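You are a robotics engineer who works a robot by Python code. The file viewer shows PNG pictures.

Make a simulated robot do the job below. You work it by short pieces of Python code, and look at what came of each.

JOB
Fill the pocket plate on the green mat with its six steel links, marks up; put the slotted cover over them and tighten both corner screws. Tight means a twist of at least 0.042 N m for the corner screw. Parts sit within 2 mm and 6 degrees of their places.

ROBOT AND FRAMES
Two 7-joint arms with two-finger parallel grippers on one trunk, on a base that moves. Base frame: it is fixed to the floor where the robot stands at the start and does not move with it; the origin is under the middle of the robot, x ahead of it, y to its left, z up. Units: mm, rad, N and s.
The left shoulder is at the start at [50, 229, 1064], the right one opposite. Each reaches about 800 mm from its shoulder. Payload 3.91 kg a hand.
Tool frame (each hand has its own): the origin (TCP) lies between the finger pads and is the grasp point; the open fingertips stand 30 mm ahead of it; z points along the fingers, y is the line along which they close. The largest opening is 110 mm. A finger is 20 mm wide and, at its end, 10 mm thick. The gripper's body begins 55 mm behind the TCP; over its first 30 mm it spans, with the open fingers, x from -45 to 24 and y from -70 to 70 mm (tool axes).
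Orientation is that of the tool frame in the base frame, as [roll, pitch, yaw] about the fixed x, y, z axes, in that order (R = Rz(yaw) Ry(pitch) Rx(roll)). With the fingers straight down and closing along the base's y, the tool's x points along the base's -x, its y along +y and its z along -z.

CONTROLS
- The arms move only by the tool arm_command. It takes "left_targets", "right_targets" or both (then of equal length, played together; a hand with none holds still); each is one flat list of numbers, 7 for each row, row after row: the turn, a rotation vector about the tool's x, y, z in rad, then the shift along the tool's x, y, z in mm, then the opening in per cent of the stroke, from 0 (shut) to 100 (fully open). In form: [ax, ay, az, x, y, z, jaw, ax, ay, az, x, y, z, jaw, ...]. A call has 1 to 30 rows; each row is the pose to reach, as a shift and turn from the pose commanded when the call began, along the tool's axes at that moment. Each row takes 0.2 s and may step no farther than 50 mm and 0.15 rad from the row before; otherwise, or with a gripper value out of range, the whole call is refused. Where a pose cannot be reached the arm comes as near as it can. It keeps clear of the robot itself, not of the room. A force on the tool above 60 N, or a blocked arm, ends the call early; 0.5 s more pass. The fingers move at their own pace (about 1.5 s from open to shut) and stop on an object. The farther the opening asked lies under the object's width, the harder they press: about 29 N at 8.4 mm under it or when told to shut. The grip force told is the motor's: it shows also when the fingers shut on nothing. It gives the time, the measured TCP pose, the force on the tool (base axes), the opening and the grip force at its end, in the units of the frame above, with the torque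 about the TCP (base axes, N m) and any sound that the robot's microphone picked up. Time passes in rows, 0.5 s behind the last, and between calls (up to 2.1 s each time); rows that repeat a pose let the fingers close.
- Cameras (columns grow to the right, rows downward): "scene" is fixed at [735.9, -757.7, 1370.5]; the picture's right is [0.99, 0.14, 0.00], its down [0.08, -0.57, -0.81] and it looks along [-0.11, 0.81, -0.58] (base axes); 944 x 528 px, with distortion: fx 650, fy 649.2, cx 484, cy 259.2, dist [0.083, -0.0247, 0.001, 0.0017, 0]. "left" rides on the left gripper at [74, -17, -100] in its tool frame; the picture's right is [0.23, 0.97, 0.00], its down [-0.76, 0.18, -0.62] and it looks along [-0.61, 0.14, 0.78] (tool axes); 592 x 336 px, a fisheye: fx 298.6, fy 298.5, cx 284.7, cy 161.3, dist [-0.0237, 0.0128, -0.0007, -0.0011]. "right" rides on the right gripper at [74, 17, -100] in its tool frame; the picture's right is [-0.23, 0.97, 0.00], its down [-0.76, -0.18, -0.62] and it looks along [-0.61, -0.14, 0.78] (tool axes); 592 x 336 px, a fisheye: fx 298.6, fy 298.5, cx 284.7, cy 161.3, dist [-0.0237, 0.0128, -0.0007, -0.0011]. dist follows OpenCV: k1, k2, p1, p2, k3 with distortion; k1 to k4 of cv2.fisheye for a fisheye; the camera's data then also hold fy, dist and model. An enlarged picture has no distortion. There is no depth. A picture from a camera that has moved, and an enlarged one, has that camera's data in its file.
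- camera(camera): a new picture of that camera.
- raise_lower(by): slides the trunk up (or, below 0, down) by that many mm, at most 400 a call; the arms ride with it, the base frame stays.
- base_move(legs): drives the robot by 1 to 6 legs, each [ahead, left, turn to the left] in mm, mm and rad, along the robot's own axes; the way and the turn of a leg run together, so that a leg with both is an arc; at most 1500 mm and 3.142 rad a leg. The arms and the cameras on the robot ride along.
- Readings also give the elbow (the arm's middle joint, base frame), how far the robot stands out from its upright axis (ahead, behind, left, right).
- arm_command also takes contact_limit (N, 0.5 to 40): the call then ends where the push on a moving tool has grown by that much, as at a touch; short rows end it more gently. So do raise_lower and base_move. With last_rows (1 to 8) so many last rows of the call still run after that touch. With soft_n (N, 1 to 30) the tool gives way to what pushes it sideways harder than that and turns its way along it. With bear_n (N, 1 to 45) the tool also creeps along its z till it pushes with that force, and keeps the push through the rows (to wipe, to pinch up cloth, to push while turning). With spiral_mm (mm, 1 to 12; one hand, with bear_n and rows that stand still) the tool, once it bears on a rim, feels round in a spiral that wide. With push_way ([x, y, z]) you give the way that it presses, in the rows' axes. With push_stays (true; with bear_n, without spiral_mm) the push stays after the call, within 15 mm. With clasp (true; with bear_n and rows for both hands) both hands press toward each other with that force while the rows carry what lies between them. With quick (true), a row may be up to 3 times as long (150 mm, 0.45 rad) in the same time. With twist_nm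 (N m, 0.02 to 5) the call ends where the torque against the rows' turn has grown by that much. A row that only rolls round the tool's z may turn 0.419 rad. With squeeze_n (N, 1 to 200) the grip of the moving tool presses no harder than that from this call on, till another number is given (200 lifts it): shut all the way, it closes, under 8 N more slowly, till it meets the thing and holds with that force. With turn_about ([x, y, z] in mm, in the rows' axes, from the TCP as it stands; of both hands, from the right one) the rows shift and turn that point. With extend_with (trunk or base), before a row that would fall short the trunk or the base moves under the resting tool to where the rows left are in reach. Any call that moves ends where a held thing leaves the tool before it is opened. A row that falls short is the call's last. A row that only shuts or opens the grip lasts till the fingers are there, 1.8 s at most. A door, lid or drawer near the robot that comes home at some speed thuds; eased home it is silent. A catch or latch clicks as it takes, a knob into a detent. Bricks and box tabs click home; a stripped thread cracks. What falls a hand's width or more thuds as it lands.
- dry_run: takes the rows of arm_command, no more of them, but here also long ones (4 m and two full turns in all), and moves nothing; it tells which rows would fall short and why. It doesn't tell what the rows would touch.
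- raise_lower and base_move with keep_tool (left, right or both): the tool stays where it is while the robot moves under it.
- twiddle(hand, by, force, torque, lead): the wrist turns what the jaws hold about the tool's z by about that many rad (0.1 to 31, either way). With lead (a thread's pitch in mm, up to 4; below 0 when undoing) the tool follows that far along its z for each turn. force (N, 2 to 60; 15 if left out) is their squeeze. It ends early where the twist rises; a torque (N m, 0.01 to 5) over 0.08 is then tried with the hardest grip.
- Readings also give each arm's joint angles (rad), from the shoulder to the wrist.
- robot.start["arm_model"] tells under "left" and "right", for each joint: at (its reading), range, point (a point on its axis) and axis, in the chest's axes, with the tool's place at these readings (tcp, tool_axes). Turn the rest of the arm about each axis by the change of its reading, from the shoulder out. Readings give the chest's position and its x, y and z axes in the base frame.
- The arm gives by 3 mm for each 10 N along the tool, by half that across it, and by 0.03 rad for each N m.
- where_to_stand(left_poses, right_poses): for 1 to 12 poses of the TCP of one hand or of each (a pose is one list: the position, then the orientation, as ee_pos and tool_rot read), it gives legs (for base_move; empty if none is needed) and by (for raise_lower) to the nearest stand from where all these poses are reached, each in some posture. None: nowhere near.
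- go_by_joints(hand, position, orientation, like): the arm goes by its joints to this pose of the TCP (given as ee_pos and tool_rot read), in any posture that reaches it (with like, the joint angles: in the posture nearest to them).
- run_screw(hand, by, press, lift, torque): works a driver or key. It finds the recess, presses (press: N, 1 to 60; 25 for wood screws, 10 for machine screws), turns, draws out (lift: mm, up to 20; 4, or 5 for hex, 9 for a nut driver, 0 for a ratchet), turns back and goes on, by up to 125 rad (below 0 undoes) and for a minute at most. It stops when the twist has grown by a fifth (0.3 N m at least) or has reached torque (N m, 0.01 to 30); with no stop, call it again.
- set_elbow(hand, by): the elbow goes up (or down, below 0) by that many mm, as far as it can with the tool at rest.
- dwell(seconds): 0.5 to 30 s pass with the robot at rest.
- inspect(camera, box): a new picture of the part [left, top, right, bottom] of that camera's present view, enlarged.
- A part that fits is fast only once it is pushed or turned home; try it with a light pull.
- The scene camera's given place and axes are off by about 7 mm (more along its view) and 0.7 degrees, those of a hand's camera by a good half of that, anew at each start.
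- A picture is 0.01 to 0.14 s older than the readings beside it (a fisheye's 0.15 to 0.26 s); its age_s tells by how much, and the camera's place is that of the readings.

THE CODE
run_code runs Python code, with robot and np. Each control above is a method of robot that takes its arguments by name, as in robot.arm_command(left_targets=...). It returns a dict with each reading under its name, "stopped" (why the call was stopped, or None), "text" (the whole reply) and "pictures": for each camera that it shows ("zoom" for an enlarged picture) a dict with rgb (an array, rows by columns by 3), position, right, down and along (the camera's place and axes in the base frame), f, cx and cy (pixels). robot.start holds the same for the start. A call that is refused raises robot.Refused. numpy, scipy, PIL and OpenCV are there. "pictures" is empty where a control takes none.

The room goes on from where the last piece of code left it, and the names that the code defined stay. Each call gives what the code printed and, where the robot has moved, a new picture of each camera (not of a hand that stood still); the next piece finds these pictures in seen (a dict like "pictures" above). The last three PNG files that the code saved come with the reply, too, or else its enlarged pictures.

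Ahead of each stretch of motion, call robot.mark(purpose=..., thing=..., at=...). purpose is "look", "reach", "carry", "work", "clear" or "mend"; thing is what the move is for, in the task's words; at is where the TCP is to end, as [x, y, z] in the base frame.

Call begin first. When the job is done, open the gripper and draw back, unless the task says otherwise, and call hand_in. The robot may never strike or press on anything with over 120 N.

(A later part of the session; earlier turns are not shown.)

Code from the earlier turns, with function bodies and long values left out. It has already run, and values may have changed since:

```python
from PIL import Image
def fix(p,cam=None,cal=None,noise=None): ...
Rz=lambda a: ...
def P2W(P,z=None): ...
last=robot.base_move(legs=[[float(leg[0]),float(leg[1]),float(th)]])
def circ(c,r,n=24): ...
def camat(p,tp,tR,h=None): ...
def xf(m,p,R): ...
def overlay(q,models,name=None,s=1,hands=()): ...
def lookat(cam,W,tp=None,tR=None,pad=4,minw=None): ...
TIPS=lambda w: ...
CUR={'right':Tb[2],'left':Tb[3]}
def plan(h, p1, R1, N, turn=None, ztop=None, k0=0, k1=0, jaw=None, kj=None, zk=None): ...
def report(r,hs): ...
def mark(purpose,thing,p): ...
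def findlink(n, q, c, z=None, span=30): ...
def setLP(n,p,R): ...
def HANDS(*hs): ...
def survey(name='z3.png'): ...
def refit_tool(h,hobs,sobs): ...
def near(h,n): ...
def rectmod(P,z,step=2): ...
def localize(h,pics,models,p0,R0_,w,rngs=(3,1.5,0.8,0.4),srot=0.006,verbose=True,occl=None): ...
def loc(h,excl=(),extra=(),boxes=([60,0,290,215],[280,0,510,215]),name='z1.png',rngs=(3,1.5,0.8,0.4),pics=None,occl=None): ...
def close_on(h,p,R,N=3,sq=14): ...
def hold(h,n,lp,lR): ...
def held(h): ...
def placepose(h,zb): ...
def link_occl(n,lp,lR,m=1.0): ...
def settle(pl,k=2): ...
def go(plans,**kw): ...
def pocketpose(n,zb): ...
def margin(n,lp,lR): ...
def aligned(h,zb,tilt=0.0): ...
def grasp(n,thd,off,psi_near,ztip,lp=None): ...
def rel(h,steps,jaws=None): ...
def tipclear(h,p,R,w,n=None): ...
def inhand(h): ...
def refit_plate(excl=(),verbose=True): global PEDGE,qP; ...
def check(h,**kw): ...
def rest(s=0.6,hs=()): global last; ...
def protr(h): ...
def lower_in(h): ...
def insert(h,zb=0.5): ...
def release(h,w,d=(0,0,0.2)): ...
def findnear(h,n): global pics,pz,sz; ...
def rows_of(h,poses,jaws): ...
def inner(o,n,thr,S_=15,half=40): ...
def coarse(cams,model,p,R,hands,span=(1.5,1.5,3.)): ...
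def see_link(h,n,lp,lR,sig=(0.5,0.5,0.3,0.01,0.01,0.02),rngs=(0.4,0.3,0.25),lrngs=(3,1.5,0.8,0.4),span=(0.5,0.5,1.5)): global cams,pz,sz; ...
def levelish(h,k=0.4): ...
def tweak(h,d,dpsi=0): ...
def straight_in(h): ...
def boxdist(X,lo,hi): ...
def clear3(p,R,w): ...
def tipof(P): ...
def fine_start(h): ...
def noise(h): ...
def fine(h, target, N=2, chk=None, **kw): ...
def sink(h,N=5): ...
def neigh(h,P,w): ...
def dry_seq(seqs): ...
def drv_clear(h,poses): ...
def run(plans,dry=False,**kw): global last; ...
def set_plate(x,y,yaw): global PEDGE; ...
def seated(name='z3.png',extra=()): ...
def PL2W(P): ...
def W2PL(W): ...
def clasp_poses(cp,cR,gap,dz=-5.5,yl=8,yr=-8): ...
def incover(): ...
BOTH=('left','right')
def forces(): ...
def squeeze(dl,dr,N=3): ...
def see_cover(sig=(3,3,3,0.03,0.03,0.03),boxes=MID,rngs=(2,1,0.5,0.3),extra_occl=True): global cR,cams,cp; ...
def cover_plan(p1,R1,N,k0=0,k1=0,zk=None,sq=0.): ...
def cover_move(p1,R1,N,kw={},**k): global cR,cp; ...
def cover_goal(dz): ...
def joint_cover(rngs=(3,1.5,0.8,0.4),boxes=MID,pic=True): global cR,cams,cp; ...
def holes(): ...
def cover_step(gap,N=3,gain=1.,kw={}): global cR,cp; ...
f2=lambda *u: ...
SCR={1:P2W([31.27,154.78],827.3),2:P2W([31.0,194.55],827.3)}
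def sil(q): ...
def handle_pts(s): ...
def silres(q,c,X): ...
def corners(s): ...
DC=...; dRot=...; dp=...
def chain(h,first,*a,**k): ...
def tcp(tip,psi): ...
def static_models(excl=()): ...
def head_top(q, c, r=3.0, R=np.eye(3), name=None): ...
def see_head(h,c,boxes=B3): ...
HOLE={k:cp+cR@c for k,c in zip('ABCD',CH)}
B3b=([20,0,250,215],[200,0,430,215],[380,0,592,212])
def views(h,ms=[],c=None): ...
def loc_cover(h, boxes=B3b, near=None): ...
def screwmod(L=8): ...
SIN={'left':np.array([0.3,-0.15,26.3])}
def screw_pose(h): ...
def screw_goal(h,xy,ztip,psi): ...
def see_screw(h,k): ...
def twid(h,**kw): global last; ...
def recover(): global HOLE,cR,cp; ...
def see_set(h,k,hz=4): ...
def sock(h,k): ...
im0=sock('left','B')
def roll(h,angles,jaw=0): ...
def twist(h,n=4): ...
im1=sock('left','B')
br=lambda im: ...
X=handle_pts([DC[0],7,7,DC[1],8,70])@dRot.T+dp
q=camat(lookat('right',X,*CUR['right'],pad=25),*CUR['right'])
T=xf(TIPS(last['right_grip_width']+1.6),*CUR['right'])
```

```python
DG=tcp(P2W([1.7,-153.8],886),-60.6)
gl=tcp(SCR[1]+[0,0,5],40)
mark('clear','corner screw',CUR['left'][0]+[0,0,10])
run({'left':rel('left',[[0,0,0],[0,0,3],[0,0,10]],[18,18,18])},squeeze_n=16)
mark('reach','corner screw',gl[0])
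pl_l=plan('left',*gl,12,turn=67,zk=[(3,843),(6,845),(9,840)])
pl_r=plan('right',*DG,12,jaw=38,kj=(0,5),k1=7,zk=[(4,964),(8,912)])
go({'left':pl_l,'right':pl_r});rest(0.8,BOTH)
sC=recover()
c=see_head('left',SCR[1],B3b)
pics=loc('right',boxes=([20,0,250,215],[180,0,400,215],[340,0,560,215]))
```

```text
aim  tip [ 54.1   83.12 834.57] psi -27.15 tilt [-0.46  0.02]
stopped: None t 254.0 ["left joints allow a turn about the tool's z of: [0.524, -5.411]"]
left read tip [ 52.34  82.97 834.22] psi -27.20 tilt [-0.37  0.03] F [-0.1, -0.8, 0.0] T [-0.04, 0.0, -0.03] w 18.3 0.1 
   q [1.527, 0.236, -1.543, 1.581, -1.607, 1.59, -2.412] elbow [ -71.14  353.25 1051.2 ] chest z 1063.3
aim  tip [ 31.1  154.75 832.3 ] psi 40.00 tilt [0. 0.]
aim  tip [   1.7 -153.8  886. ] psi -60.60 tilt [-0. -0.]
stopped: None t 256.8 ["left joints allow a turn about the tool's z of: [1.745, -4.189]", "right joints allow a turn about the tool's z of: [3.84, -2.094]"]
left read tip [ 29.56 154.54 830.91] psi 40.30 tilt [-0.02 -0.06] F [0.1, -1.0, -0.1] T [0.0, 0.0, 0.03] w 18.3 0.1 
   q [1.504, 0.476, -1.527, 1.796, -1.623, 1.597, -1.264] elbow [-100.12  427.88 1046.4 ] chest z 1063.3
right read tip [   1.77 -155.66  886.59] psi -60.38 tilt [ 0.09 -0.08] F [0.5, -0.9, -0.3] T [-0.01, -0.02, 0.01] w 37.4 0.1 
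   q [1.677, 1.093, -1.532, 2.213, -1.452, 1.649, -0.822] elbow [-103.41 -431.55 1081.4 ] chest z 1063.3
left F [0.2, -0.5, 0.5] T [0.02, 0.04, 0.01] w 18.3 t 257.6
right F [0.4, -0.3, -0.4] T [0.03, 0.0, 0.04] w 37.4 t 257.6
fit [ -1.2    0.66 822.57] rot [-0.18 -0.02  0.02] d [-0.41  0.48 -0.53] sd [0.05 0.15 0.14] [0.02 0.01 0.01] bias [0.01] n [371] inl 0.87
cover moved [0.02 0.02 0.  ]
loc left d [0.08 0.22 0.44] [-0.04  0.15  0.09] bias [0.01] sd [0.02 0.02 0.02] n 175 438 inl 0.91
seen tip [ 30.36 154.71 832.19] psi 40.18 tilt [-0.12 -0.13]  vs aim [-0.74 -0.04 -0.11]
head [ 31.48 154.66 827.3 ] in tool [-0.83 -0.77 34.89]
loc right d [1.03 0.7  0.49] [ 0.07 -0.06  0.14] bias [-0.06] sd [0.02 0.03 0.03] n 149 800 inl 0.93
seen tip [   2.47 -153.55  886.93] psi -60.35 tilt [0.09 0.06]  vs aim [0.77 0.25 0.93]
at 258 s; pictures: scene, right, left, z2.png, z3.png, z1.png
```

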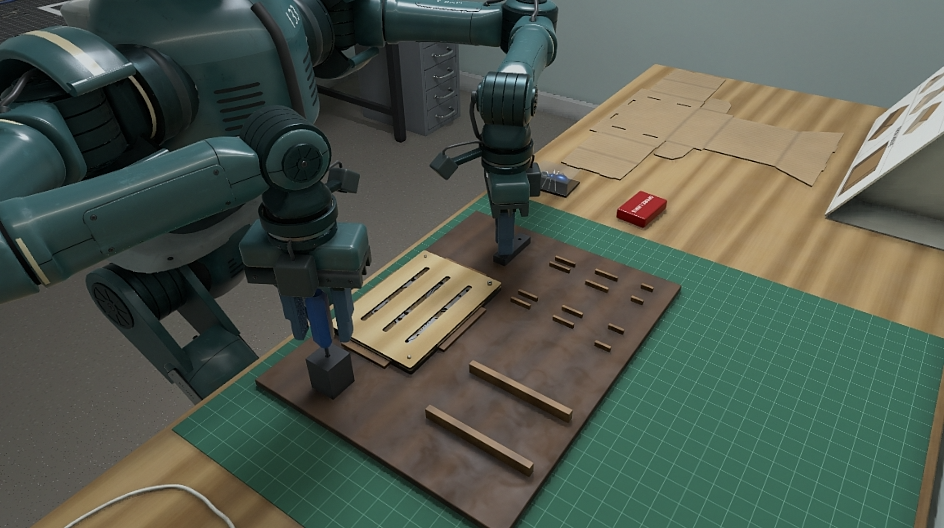

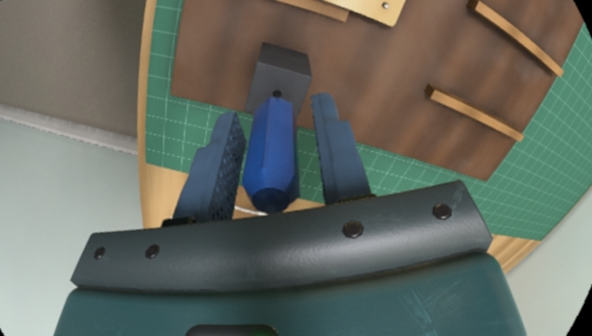

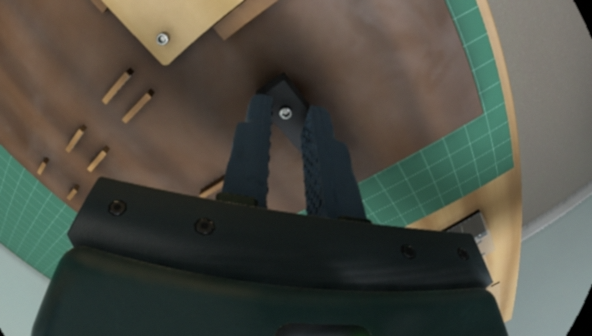

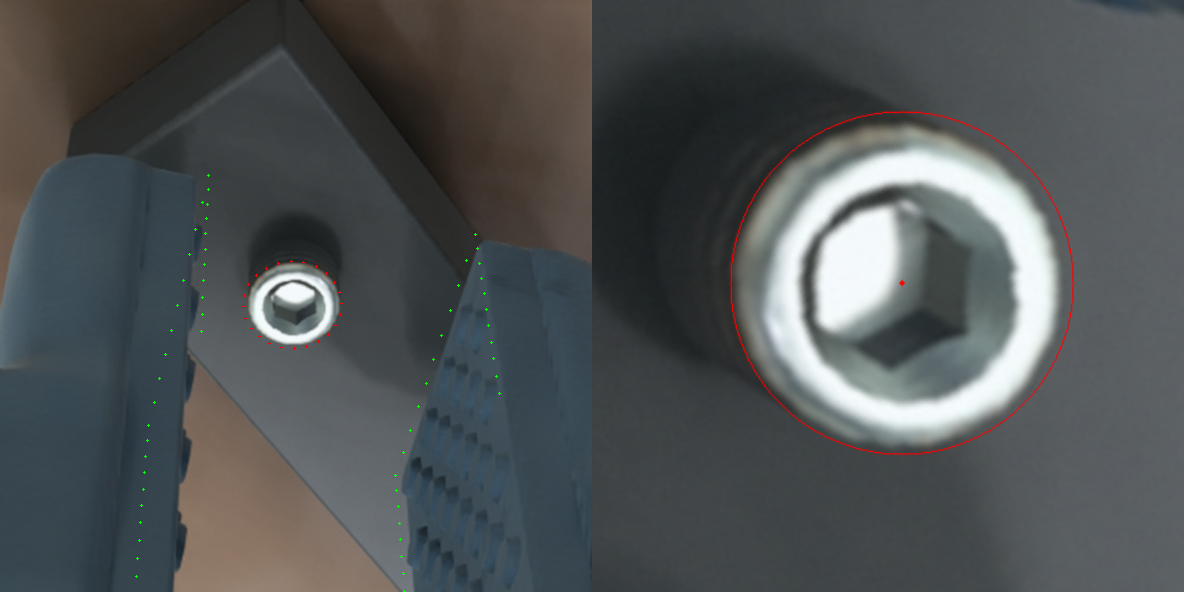

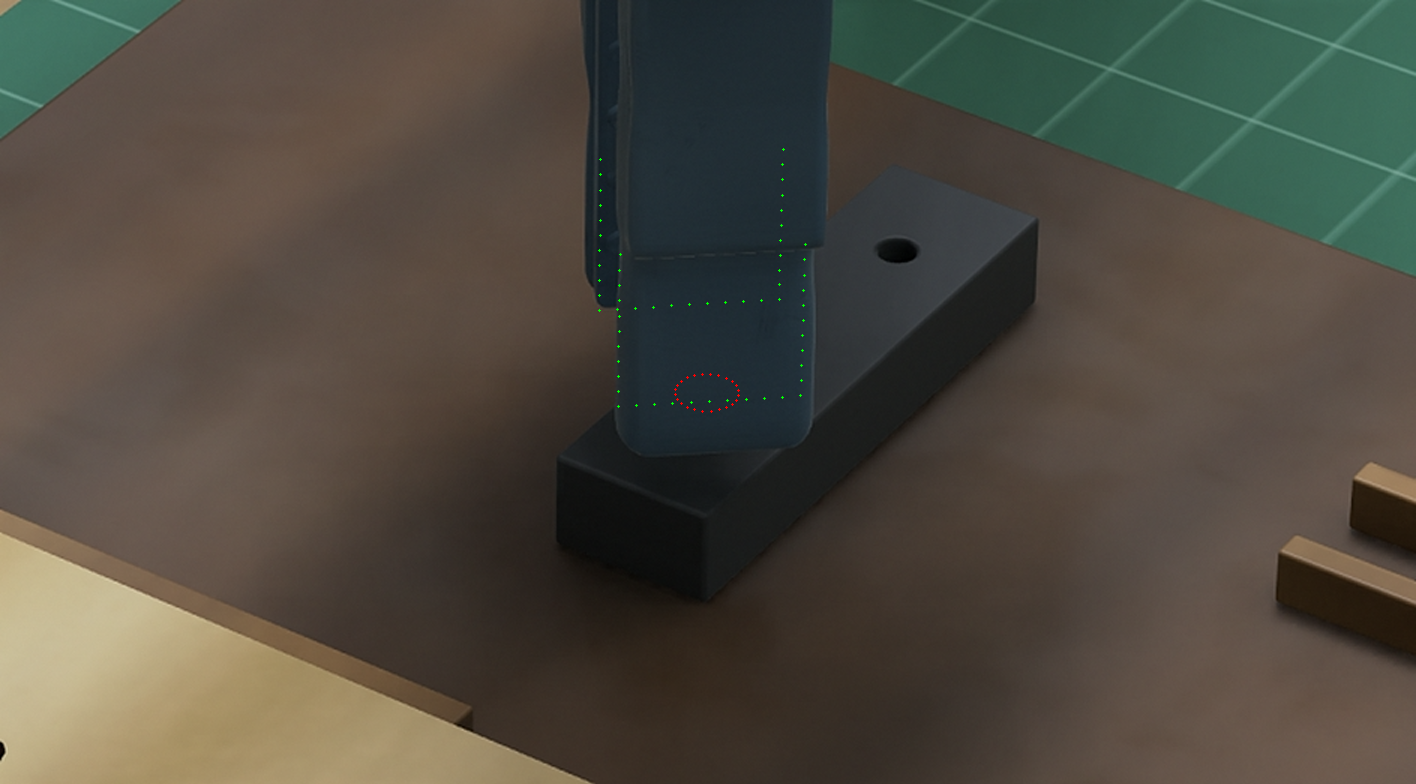

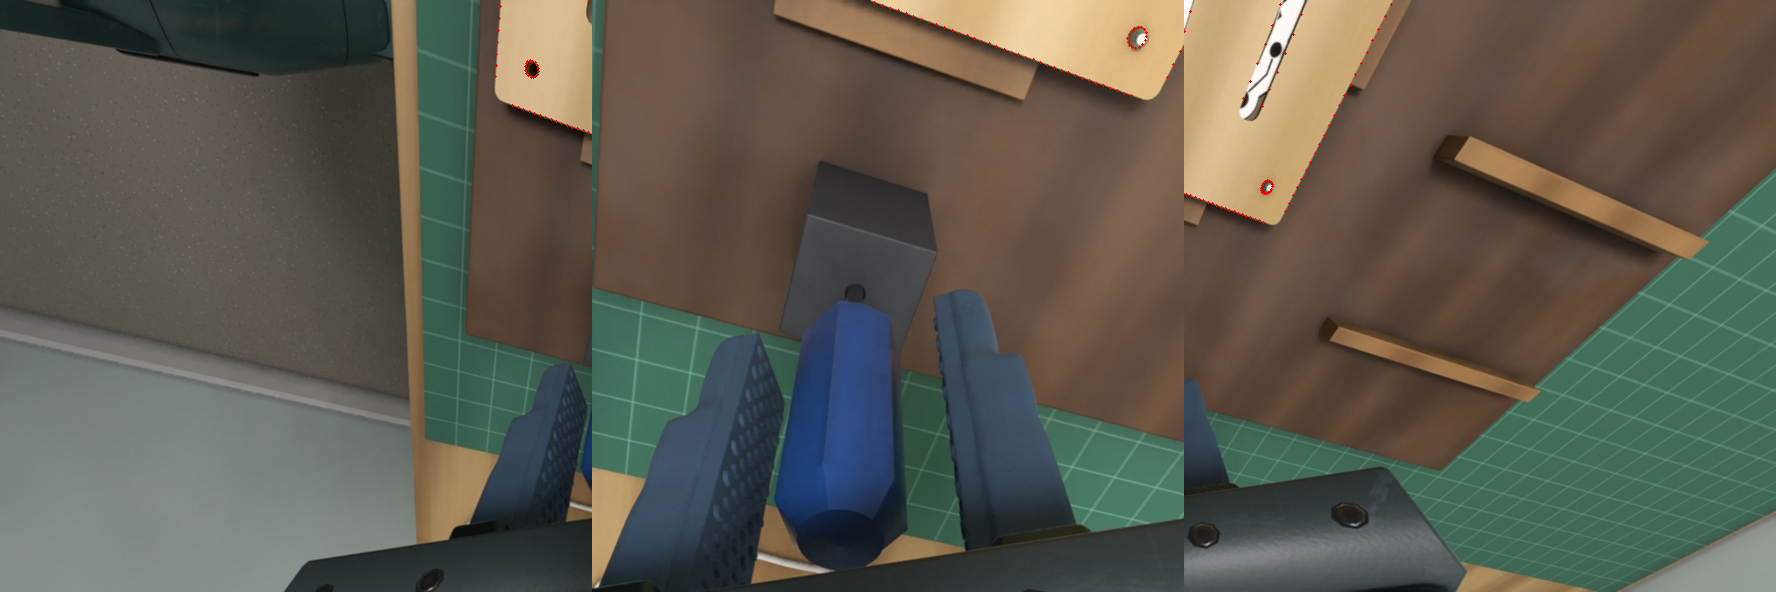

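```python
SCR[1]=P2W([31.4,154.7],827.3)
g=tcp(SCR[1]-[0,0,3.3],40);DG=tcp(P2W([1.7,-153.8],884),-60.6);mark('reach','corner screw',g[0])
go({'left':plan('left',*g,5,k1=2),'right':plan('right',*DG,5,k1=2)},contact_limit=4);rest(0.8,BOTH)
RB=([20,0,250,215],[180,0,400,215],[340,0,560,215])
loc('right',boxes=RB,name=None)
c=see_head('left',SCR[1],B3b)
X=handle_pts([DC[0],7,7,DC[1],8,70])@dRot.T+dp
STAND=rectmod(np.array([[-15,-170.5],[18.4,-137.7]]),856)
q=camat(lookat('right',X,*CUR['right'],pad=25),*CUR['right']);overlay(q,[(X,X),STAND,circ(P2W([1.7,-154.1],856),2.6)],'z3.png',2)
```

```text
aim  tip [ 31.4 154.7 824. ] psi 40.00 tilt [ 0. -0.]
aim  tip [   1.7 -153.8  884. ] psi -60.60 tilt [-0. -0.]
stopped: None t 259.0 ["left joints allow a turn about the tool's z of: [1.745, -4.189]", "right joints allow a turn about the tool's z of: [3.84, -2.094]"]
left read tip [ 30.43 155.74 822.8 ] psi 40.19 tilt [-0.02 -0.06] F [0.0, -0.5, -0.3] T [0.05, 0.02, -0.02] w 18.3 0.2 
   q [1.492, 0.476, -1.536, 1.789, -1.639, 1.585, -1.271] elbow [-103.32  422.33 1040.7 ] chest z 1063.3
right read tip [   0.17 -155.73  883.38] psi -60.84 tilt [ 0.11 -0.01] F [-0.7, 0.2, -0.7] T [0.01, 0.02, 0.0] w 37.4 0.1 
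   q [1.672, 1.098, -1.536, 2.218, -1.461, 1.642, -0.812] elbow [-105.6 -438.5 1081.3] chest z 1063.3
left F [-0.1, 0.1, 1.2] T [0.02, -0.01, -0.02] w 18.3 t 259.8
right F [0.3, 0.4, -0.5] T [0.0, 0.01, -0.01] w 37.4 t 259.8
loc right d [ 0.52  0.31 -0.2 ] [ 0.04 -0.06 -0.14] bias [-0.06] sd [0.02 0.03 0.03] n 149 722 inl 0.94
seen tip [   1.28 -154.22  883.49] psi -60.86 tilt [0.09 0.06]  vs aim [-0.42 -0.42 -0.51]
loc left d [ 0.57 -0.17  0.54] [-0.04  0.16  0.07] bias [0.02] sd [0.02 0.02 0.02] n 167 373 inl 0.91
seen tip [ 31.41 155.31 823.95] psi 40.16 tilt [-0.13 -0.14]  vs aim [ 0.01  0.61 -0.05]
head [ 31.58 154.79 827.3 ] in tool [ 0.22 -0.51 26.65]
at 260 s; pictures: scene, right, left, z1.png, z2.png, z3.png
```

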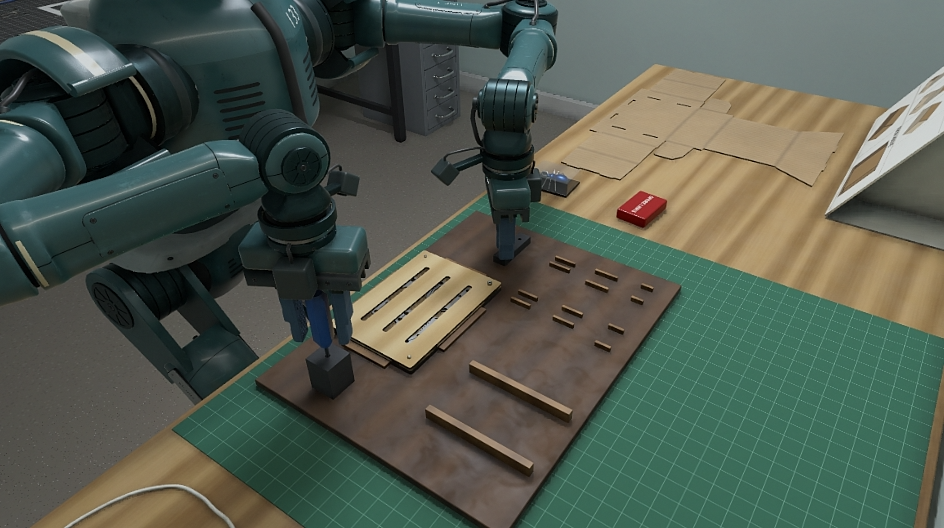

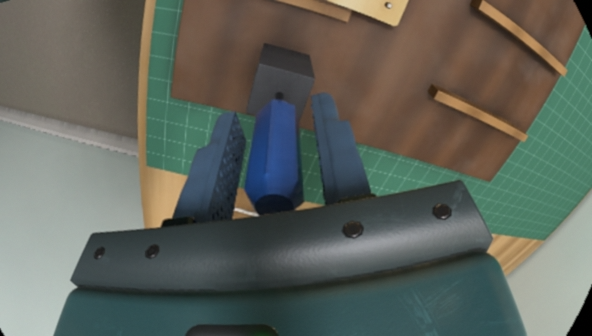

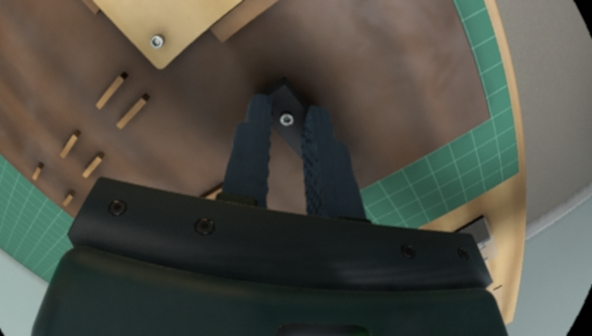

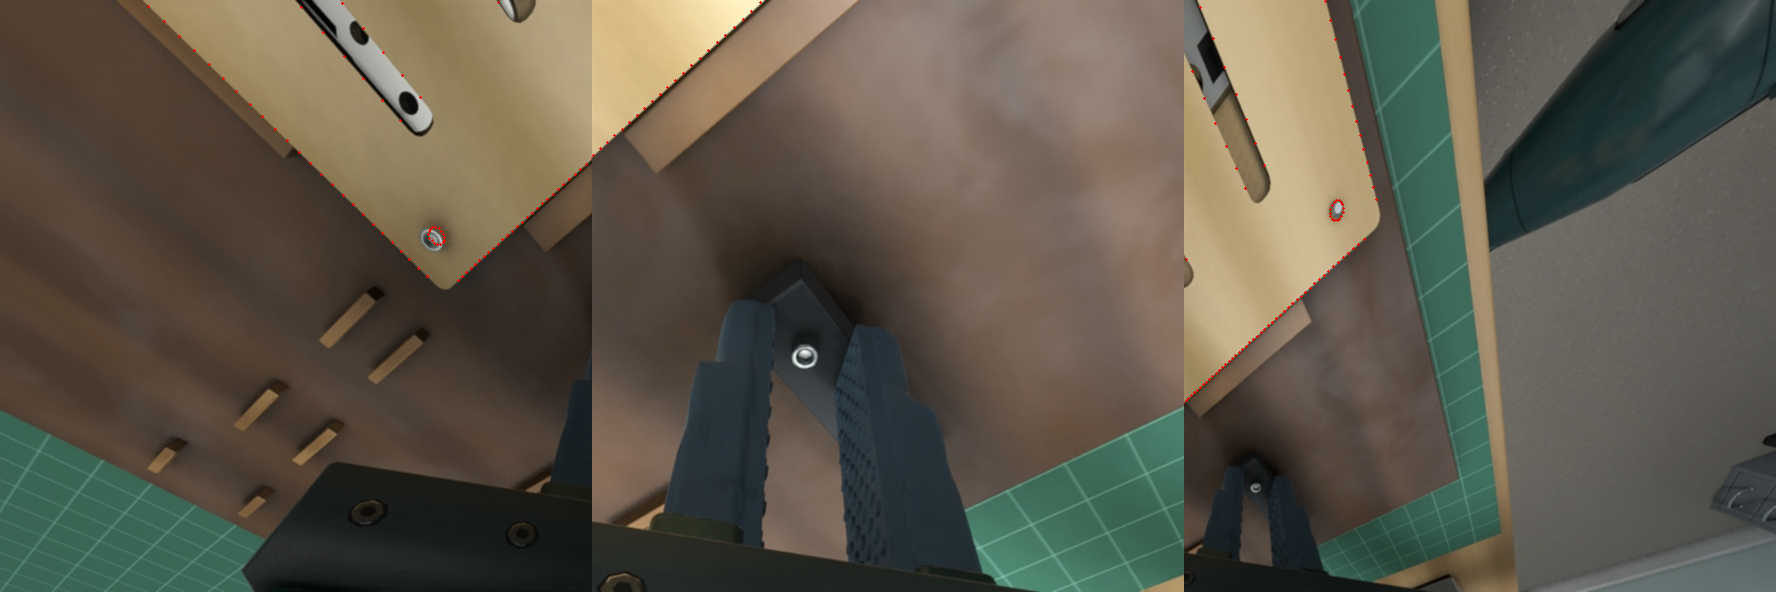

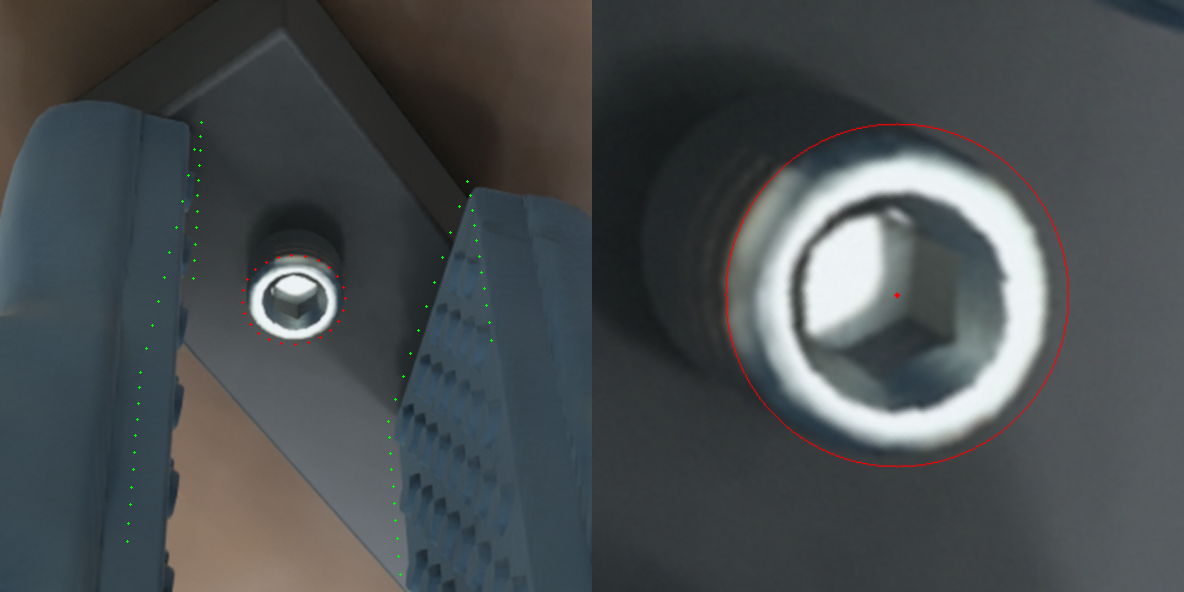

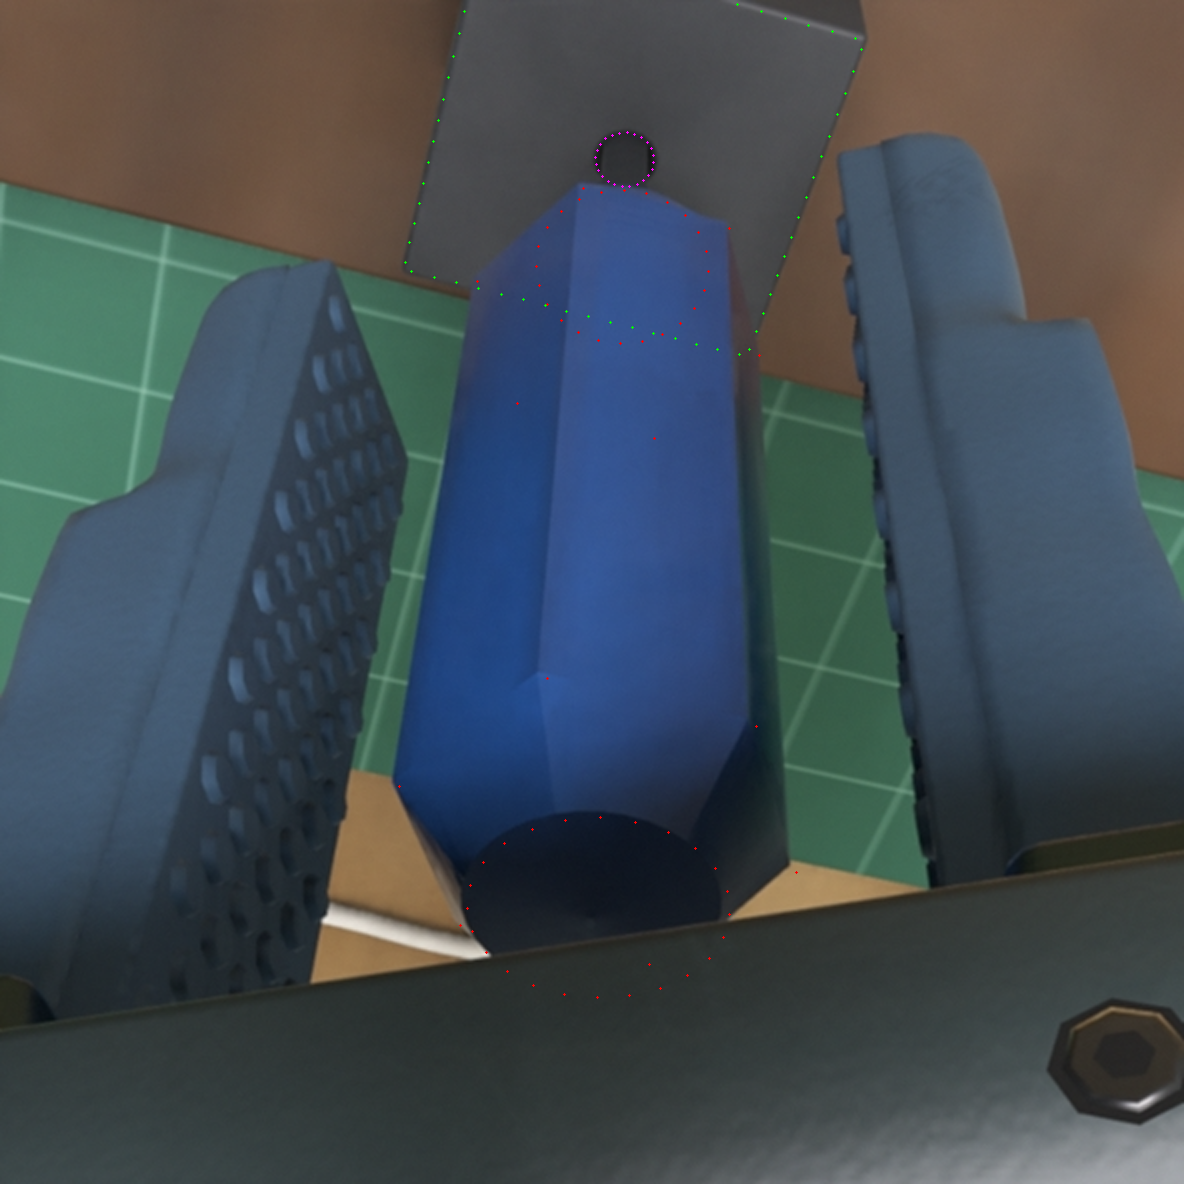

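```python
run({'left':rel('left',[[0,0,0]]*2,[0,0])},squeeze_n=16)
mark('reach','screwdriver',CUR['right'][0])
run({'right':rel('right',[[0,0,0]]*2,[0,0])},squeeze_n=200);rest(0.6,BOTH)
loc('right',boxes=RB,name=None);DHOME=CUR['right']
c=see_head('left',SCR[1],B3b)
q=camat(lookat('right',X,*CUR['right'],pad=25),*CUR['right']);overlay(q,[(X,X),STAND,circ(P2W([1.7,-154.1],856),2.6)],'z3.png',1.5)
gl=tcp(HOLE['A']+[0,0,13],138);gr=tcp(P2W([20,-295],950),-60.6)
l0=rel('left',[[0,0,z] for z in(1,3,6,10,15,21,27)]);r0=rel('right',[[0,0,z] for z in(2,7,15,26,38,50,60)])
pl_l=chain('left',l0,*gl,18,turn=98,k1=2,zk=[(1,856),(4,864),(10,862),(14,849)])
pl_r=chain('right',r0,*gr,18,k1=7,zk=[(1,948),(3,950)])
run({'left':pl_l,'right':pl_r},dry=True)
```

```text
aim  tip [ 31.41 155.31 823.95] psi 40.16 tilt [-0.13 -0.14]
stopped: None t 261.0 ["left joints allow a turn about the tool's z of: [1.745, -4.189]"]
left read tip [ 30.52 155.77 822.9 ] psi 40.19 tilt [0.31 0.07] F [-0.3, -0.1, -0.2] T [0.0, -0.03, 0.05] w 5.8 16.3 
   q [1.492, 0.476, -1.538, 1.794, -1.644, 1.585, -1.265] elbow [-102.36  419.9  1039.7 ] chest z 1063.3
aim  tip [   1.28 -154.22  883.49] psi -60.86 tilt [0.09 0.06]
stopped: None t 262.0 ["right joints allow a turn about the tool's z of: [3.84, -2.094]"]
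right read tip [   0.17 -155.73  883.48] psi -60.84 tilt [ 0.11 -0.01] F [-0.1, -0.8, 0.7] T [0.01, -0.04, 0.0] w 19.4 28.6 
   q [1.672, 1.098, -1.534, 2.218, -1.461, 1.642, -0.812] elbow [-105.6 -438.5 1081.3] chest z 1063.3
left F [0.1, 0.0, 1.1] T [0.0, -0.01, 0.03] w 5.8 t 262.6
right F [-0.3, -0.9, -0.1] T [-0.02, 0.0, 0.0] w 19.4 t 262.6
loc right d [0.87 0.44 0.04] [ 0.04 -0.02 -0.  ] bias [-0.06] sd [0.02 0.02 0.03] n 150 857 inl 0.93
seen tip [   1.32 -154.18  883.53] psi -60.85 tilt [0.1  0.07]  vs aim [0.03 0.04 0.04]
loc left d [ 0.32 -0.45  0.57] [ 0.05 -0.14  0.  ] bias [0.02] sd [0.02 0.02 0.02] n 166 407 inl 0.91
seen tip [ 31.49 155.37 823.99] psi 40.18 tilt [0.2  0.07]  vs aim [0.07 0.07 0.04]
head [ 31.6  154.97 827.3 ] in tool [ 0.16 -0.39 26.69]
DRY every row is in reach
at 263 s; pictures: scene, right, left, z1.png, z2.png, z3.png
```

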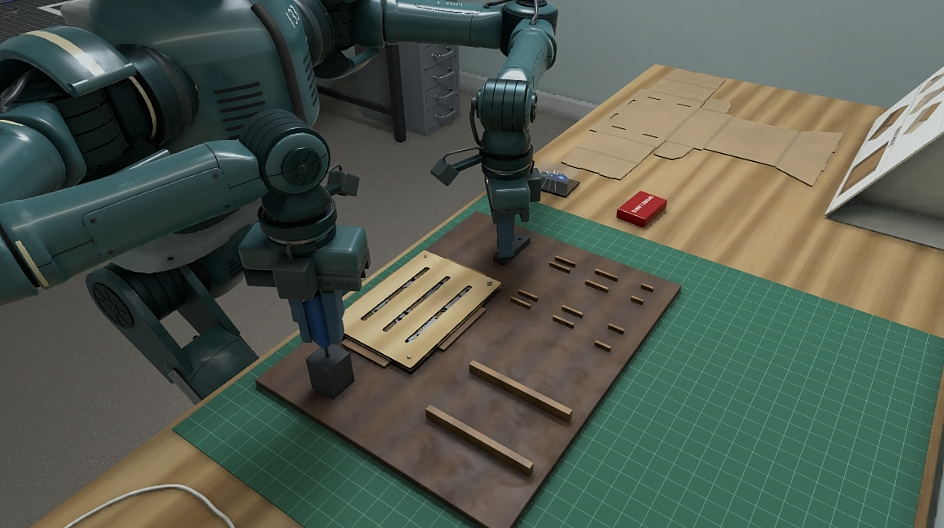

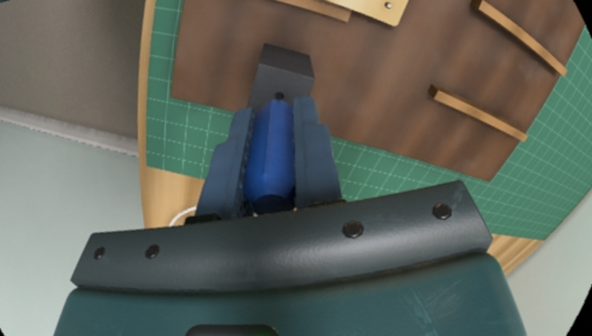

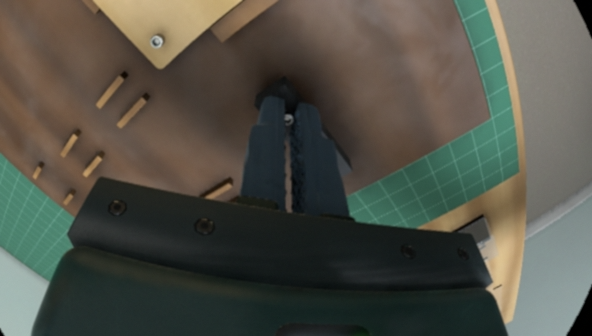

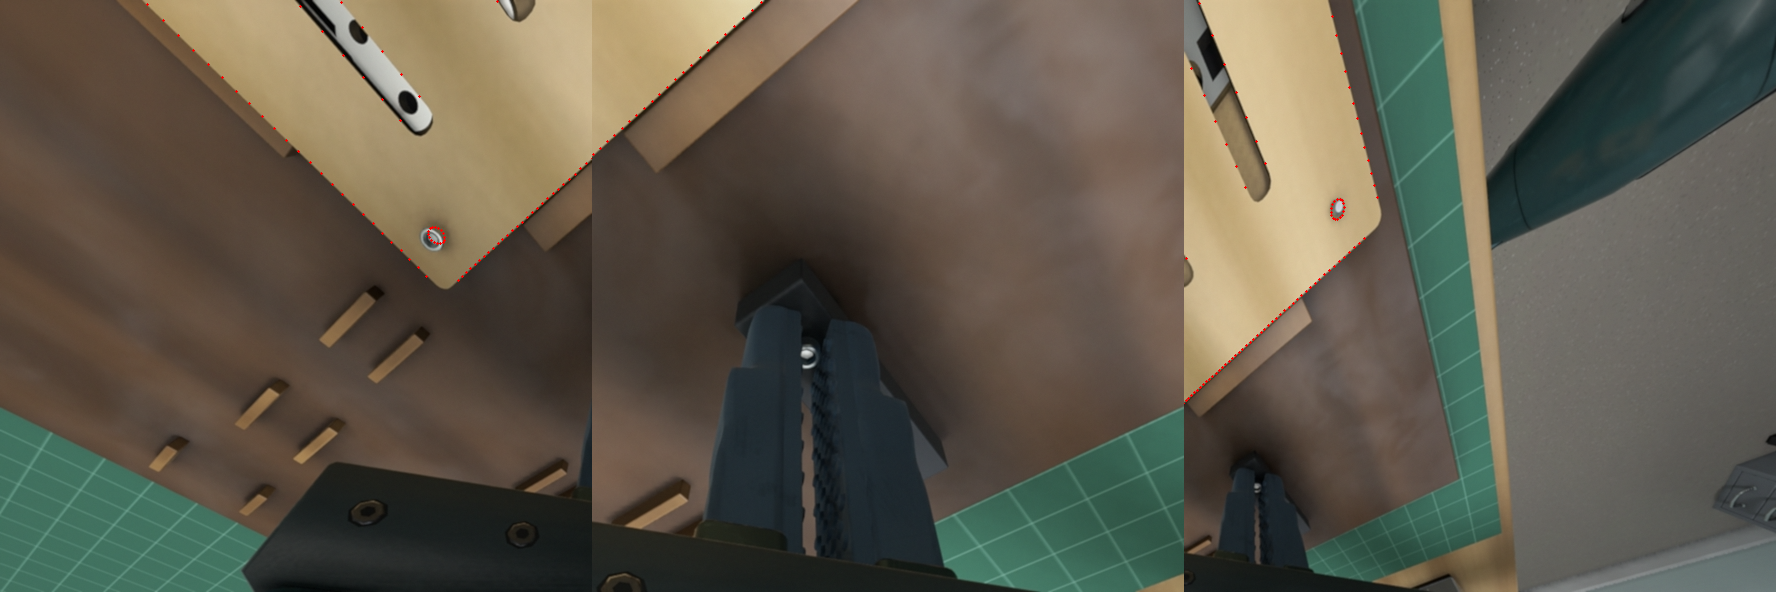

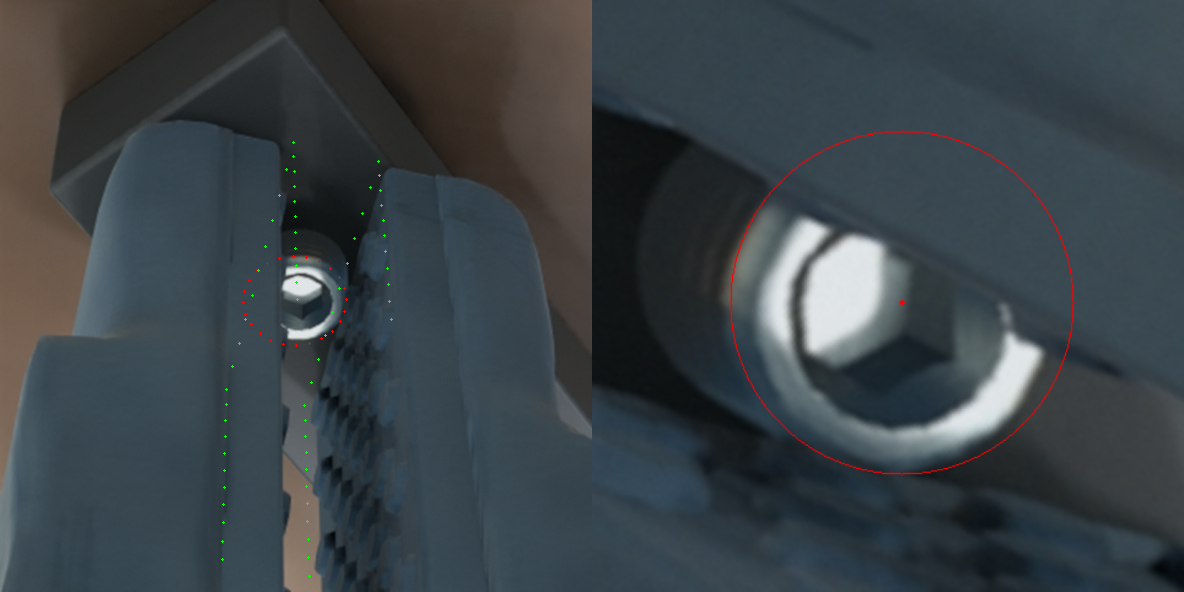

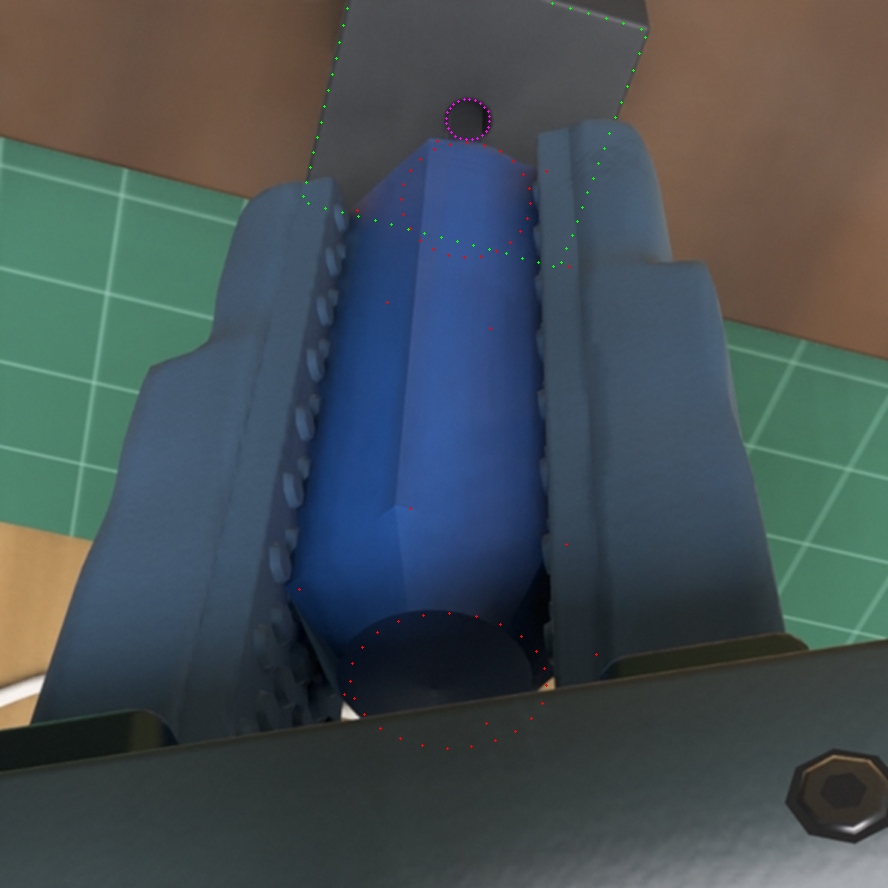

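```python
mark('carry','corner screw',gl[0]-[0,0,10])
run({'left':pl_l,'right':pl_r});rest(0.8,BOTH)
SIN['left']=np.array([0.15,-0.15,26.6])
recover();q,s=see_screw('left','A')
```

```text
aim  tip [-55.73 -82.27 836.05] psi 138.00 tilt [0. 0.]
aim  tip [  20. -295.  950.] psi -60.60 tilt [0. 0.]
stopped: None t 267.8 ["left joints allow a turn about the tool's z of: [3.84, -2.094]", "right joints allow a turn about the tool's z of: [4.189, -1.571]"]
left read tip [-55.94 -83.42 835.92] psi 137.76 tilt [-0.02  0.06] F [0.7, -0.1, -0.6] T [-0.01, -0.02, 0.01] w 5.8 16.9 
   q [1.525, -0.216, -1.553, 1.552, -1.614, 1.599, 0.888] elbow [ -54.41  218.88 1049.7 ] chest z 1062.6
right read tip [  18.22 -296.96  949.57] psi -60.89 tilt [-0.07 -0.17] F [0.4, 0.3, -0.1] T [0.01, -0.01, 0.03] w 19.4 29.4 
   q [1.77, 1.417, -1.415, 2.033, -1.381, 1.876, -1.29] elbow [-190.72 -488.02 1080.1 ] chest z 1062.6
left F [-0.7, 0.9, 1.0] T [-0.03, -0.01, 0.02] w 5.8 t 268.6
right F [0.2, -0.4, -0.4] T [-0.01, -0.01, 0.0] w 19.4 t 268.6
fit [ -1.25   0.69 822.53] rot [-0.17 -0.02  0.03] d [-0.48  0.5  -0.57] sd [0.04 0.12 0.11] [0.01 0.01 0.01] bias [0.01] n [410] inl 0.86
cover moved [-0.02 -0.    0.  ]
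loc left d [ 0.02  0.96 -0.05] [ 0.08  0.05 -0.16] bias [-0.01] sd [0.02 0.02 0.03] n 390 395 inl 0.84
seen tip [-56.25 -81.76 836.08] psi 137.66 tilt [-0.08  0.08]  vs aim [-0.52  0.51  0.04]
fit [ -0.83   0.33 822.86] rot [-0.18  0.12  0.18] d [-0.04  0.14 -0.24] sd [0.01 0.02 0.03] [0.03 0.03 0.01] bias [0.   0.   0.1  0.02] n [250, 70, 70, 21] inl 0.82
by cover tip [-56.24 -81.88 836.41] psi 137.67 tilt [ 0.05 -0.07] [ 0.01 -0.11  0.33]
screw tip minus hole [-0.28  0.44  4.65]
at 269 s; pictures: scene, right, left, z1.png, z2.png, z3.png
```

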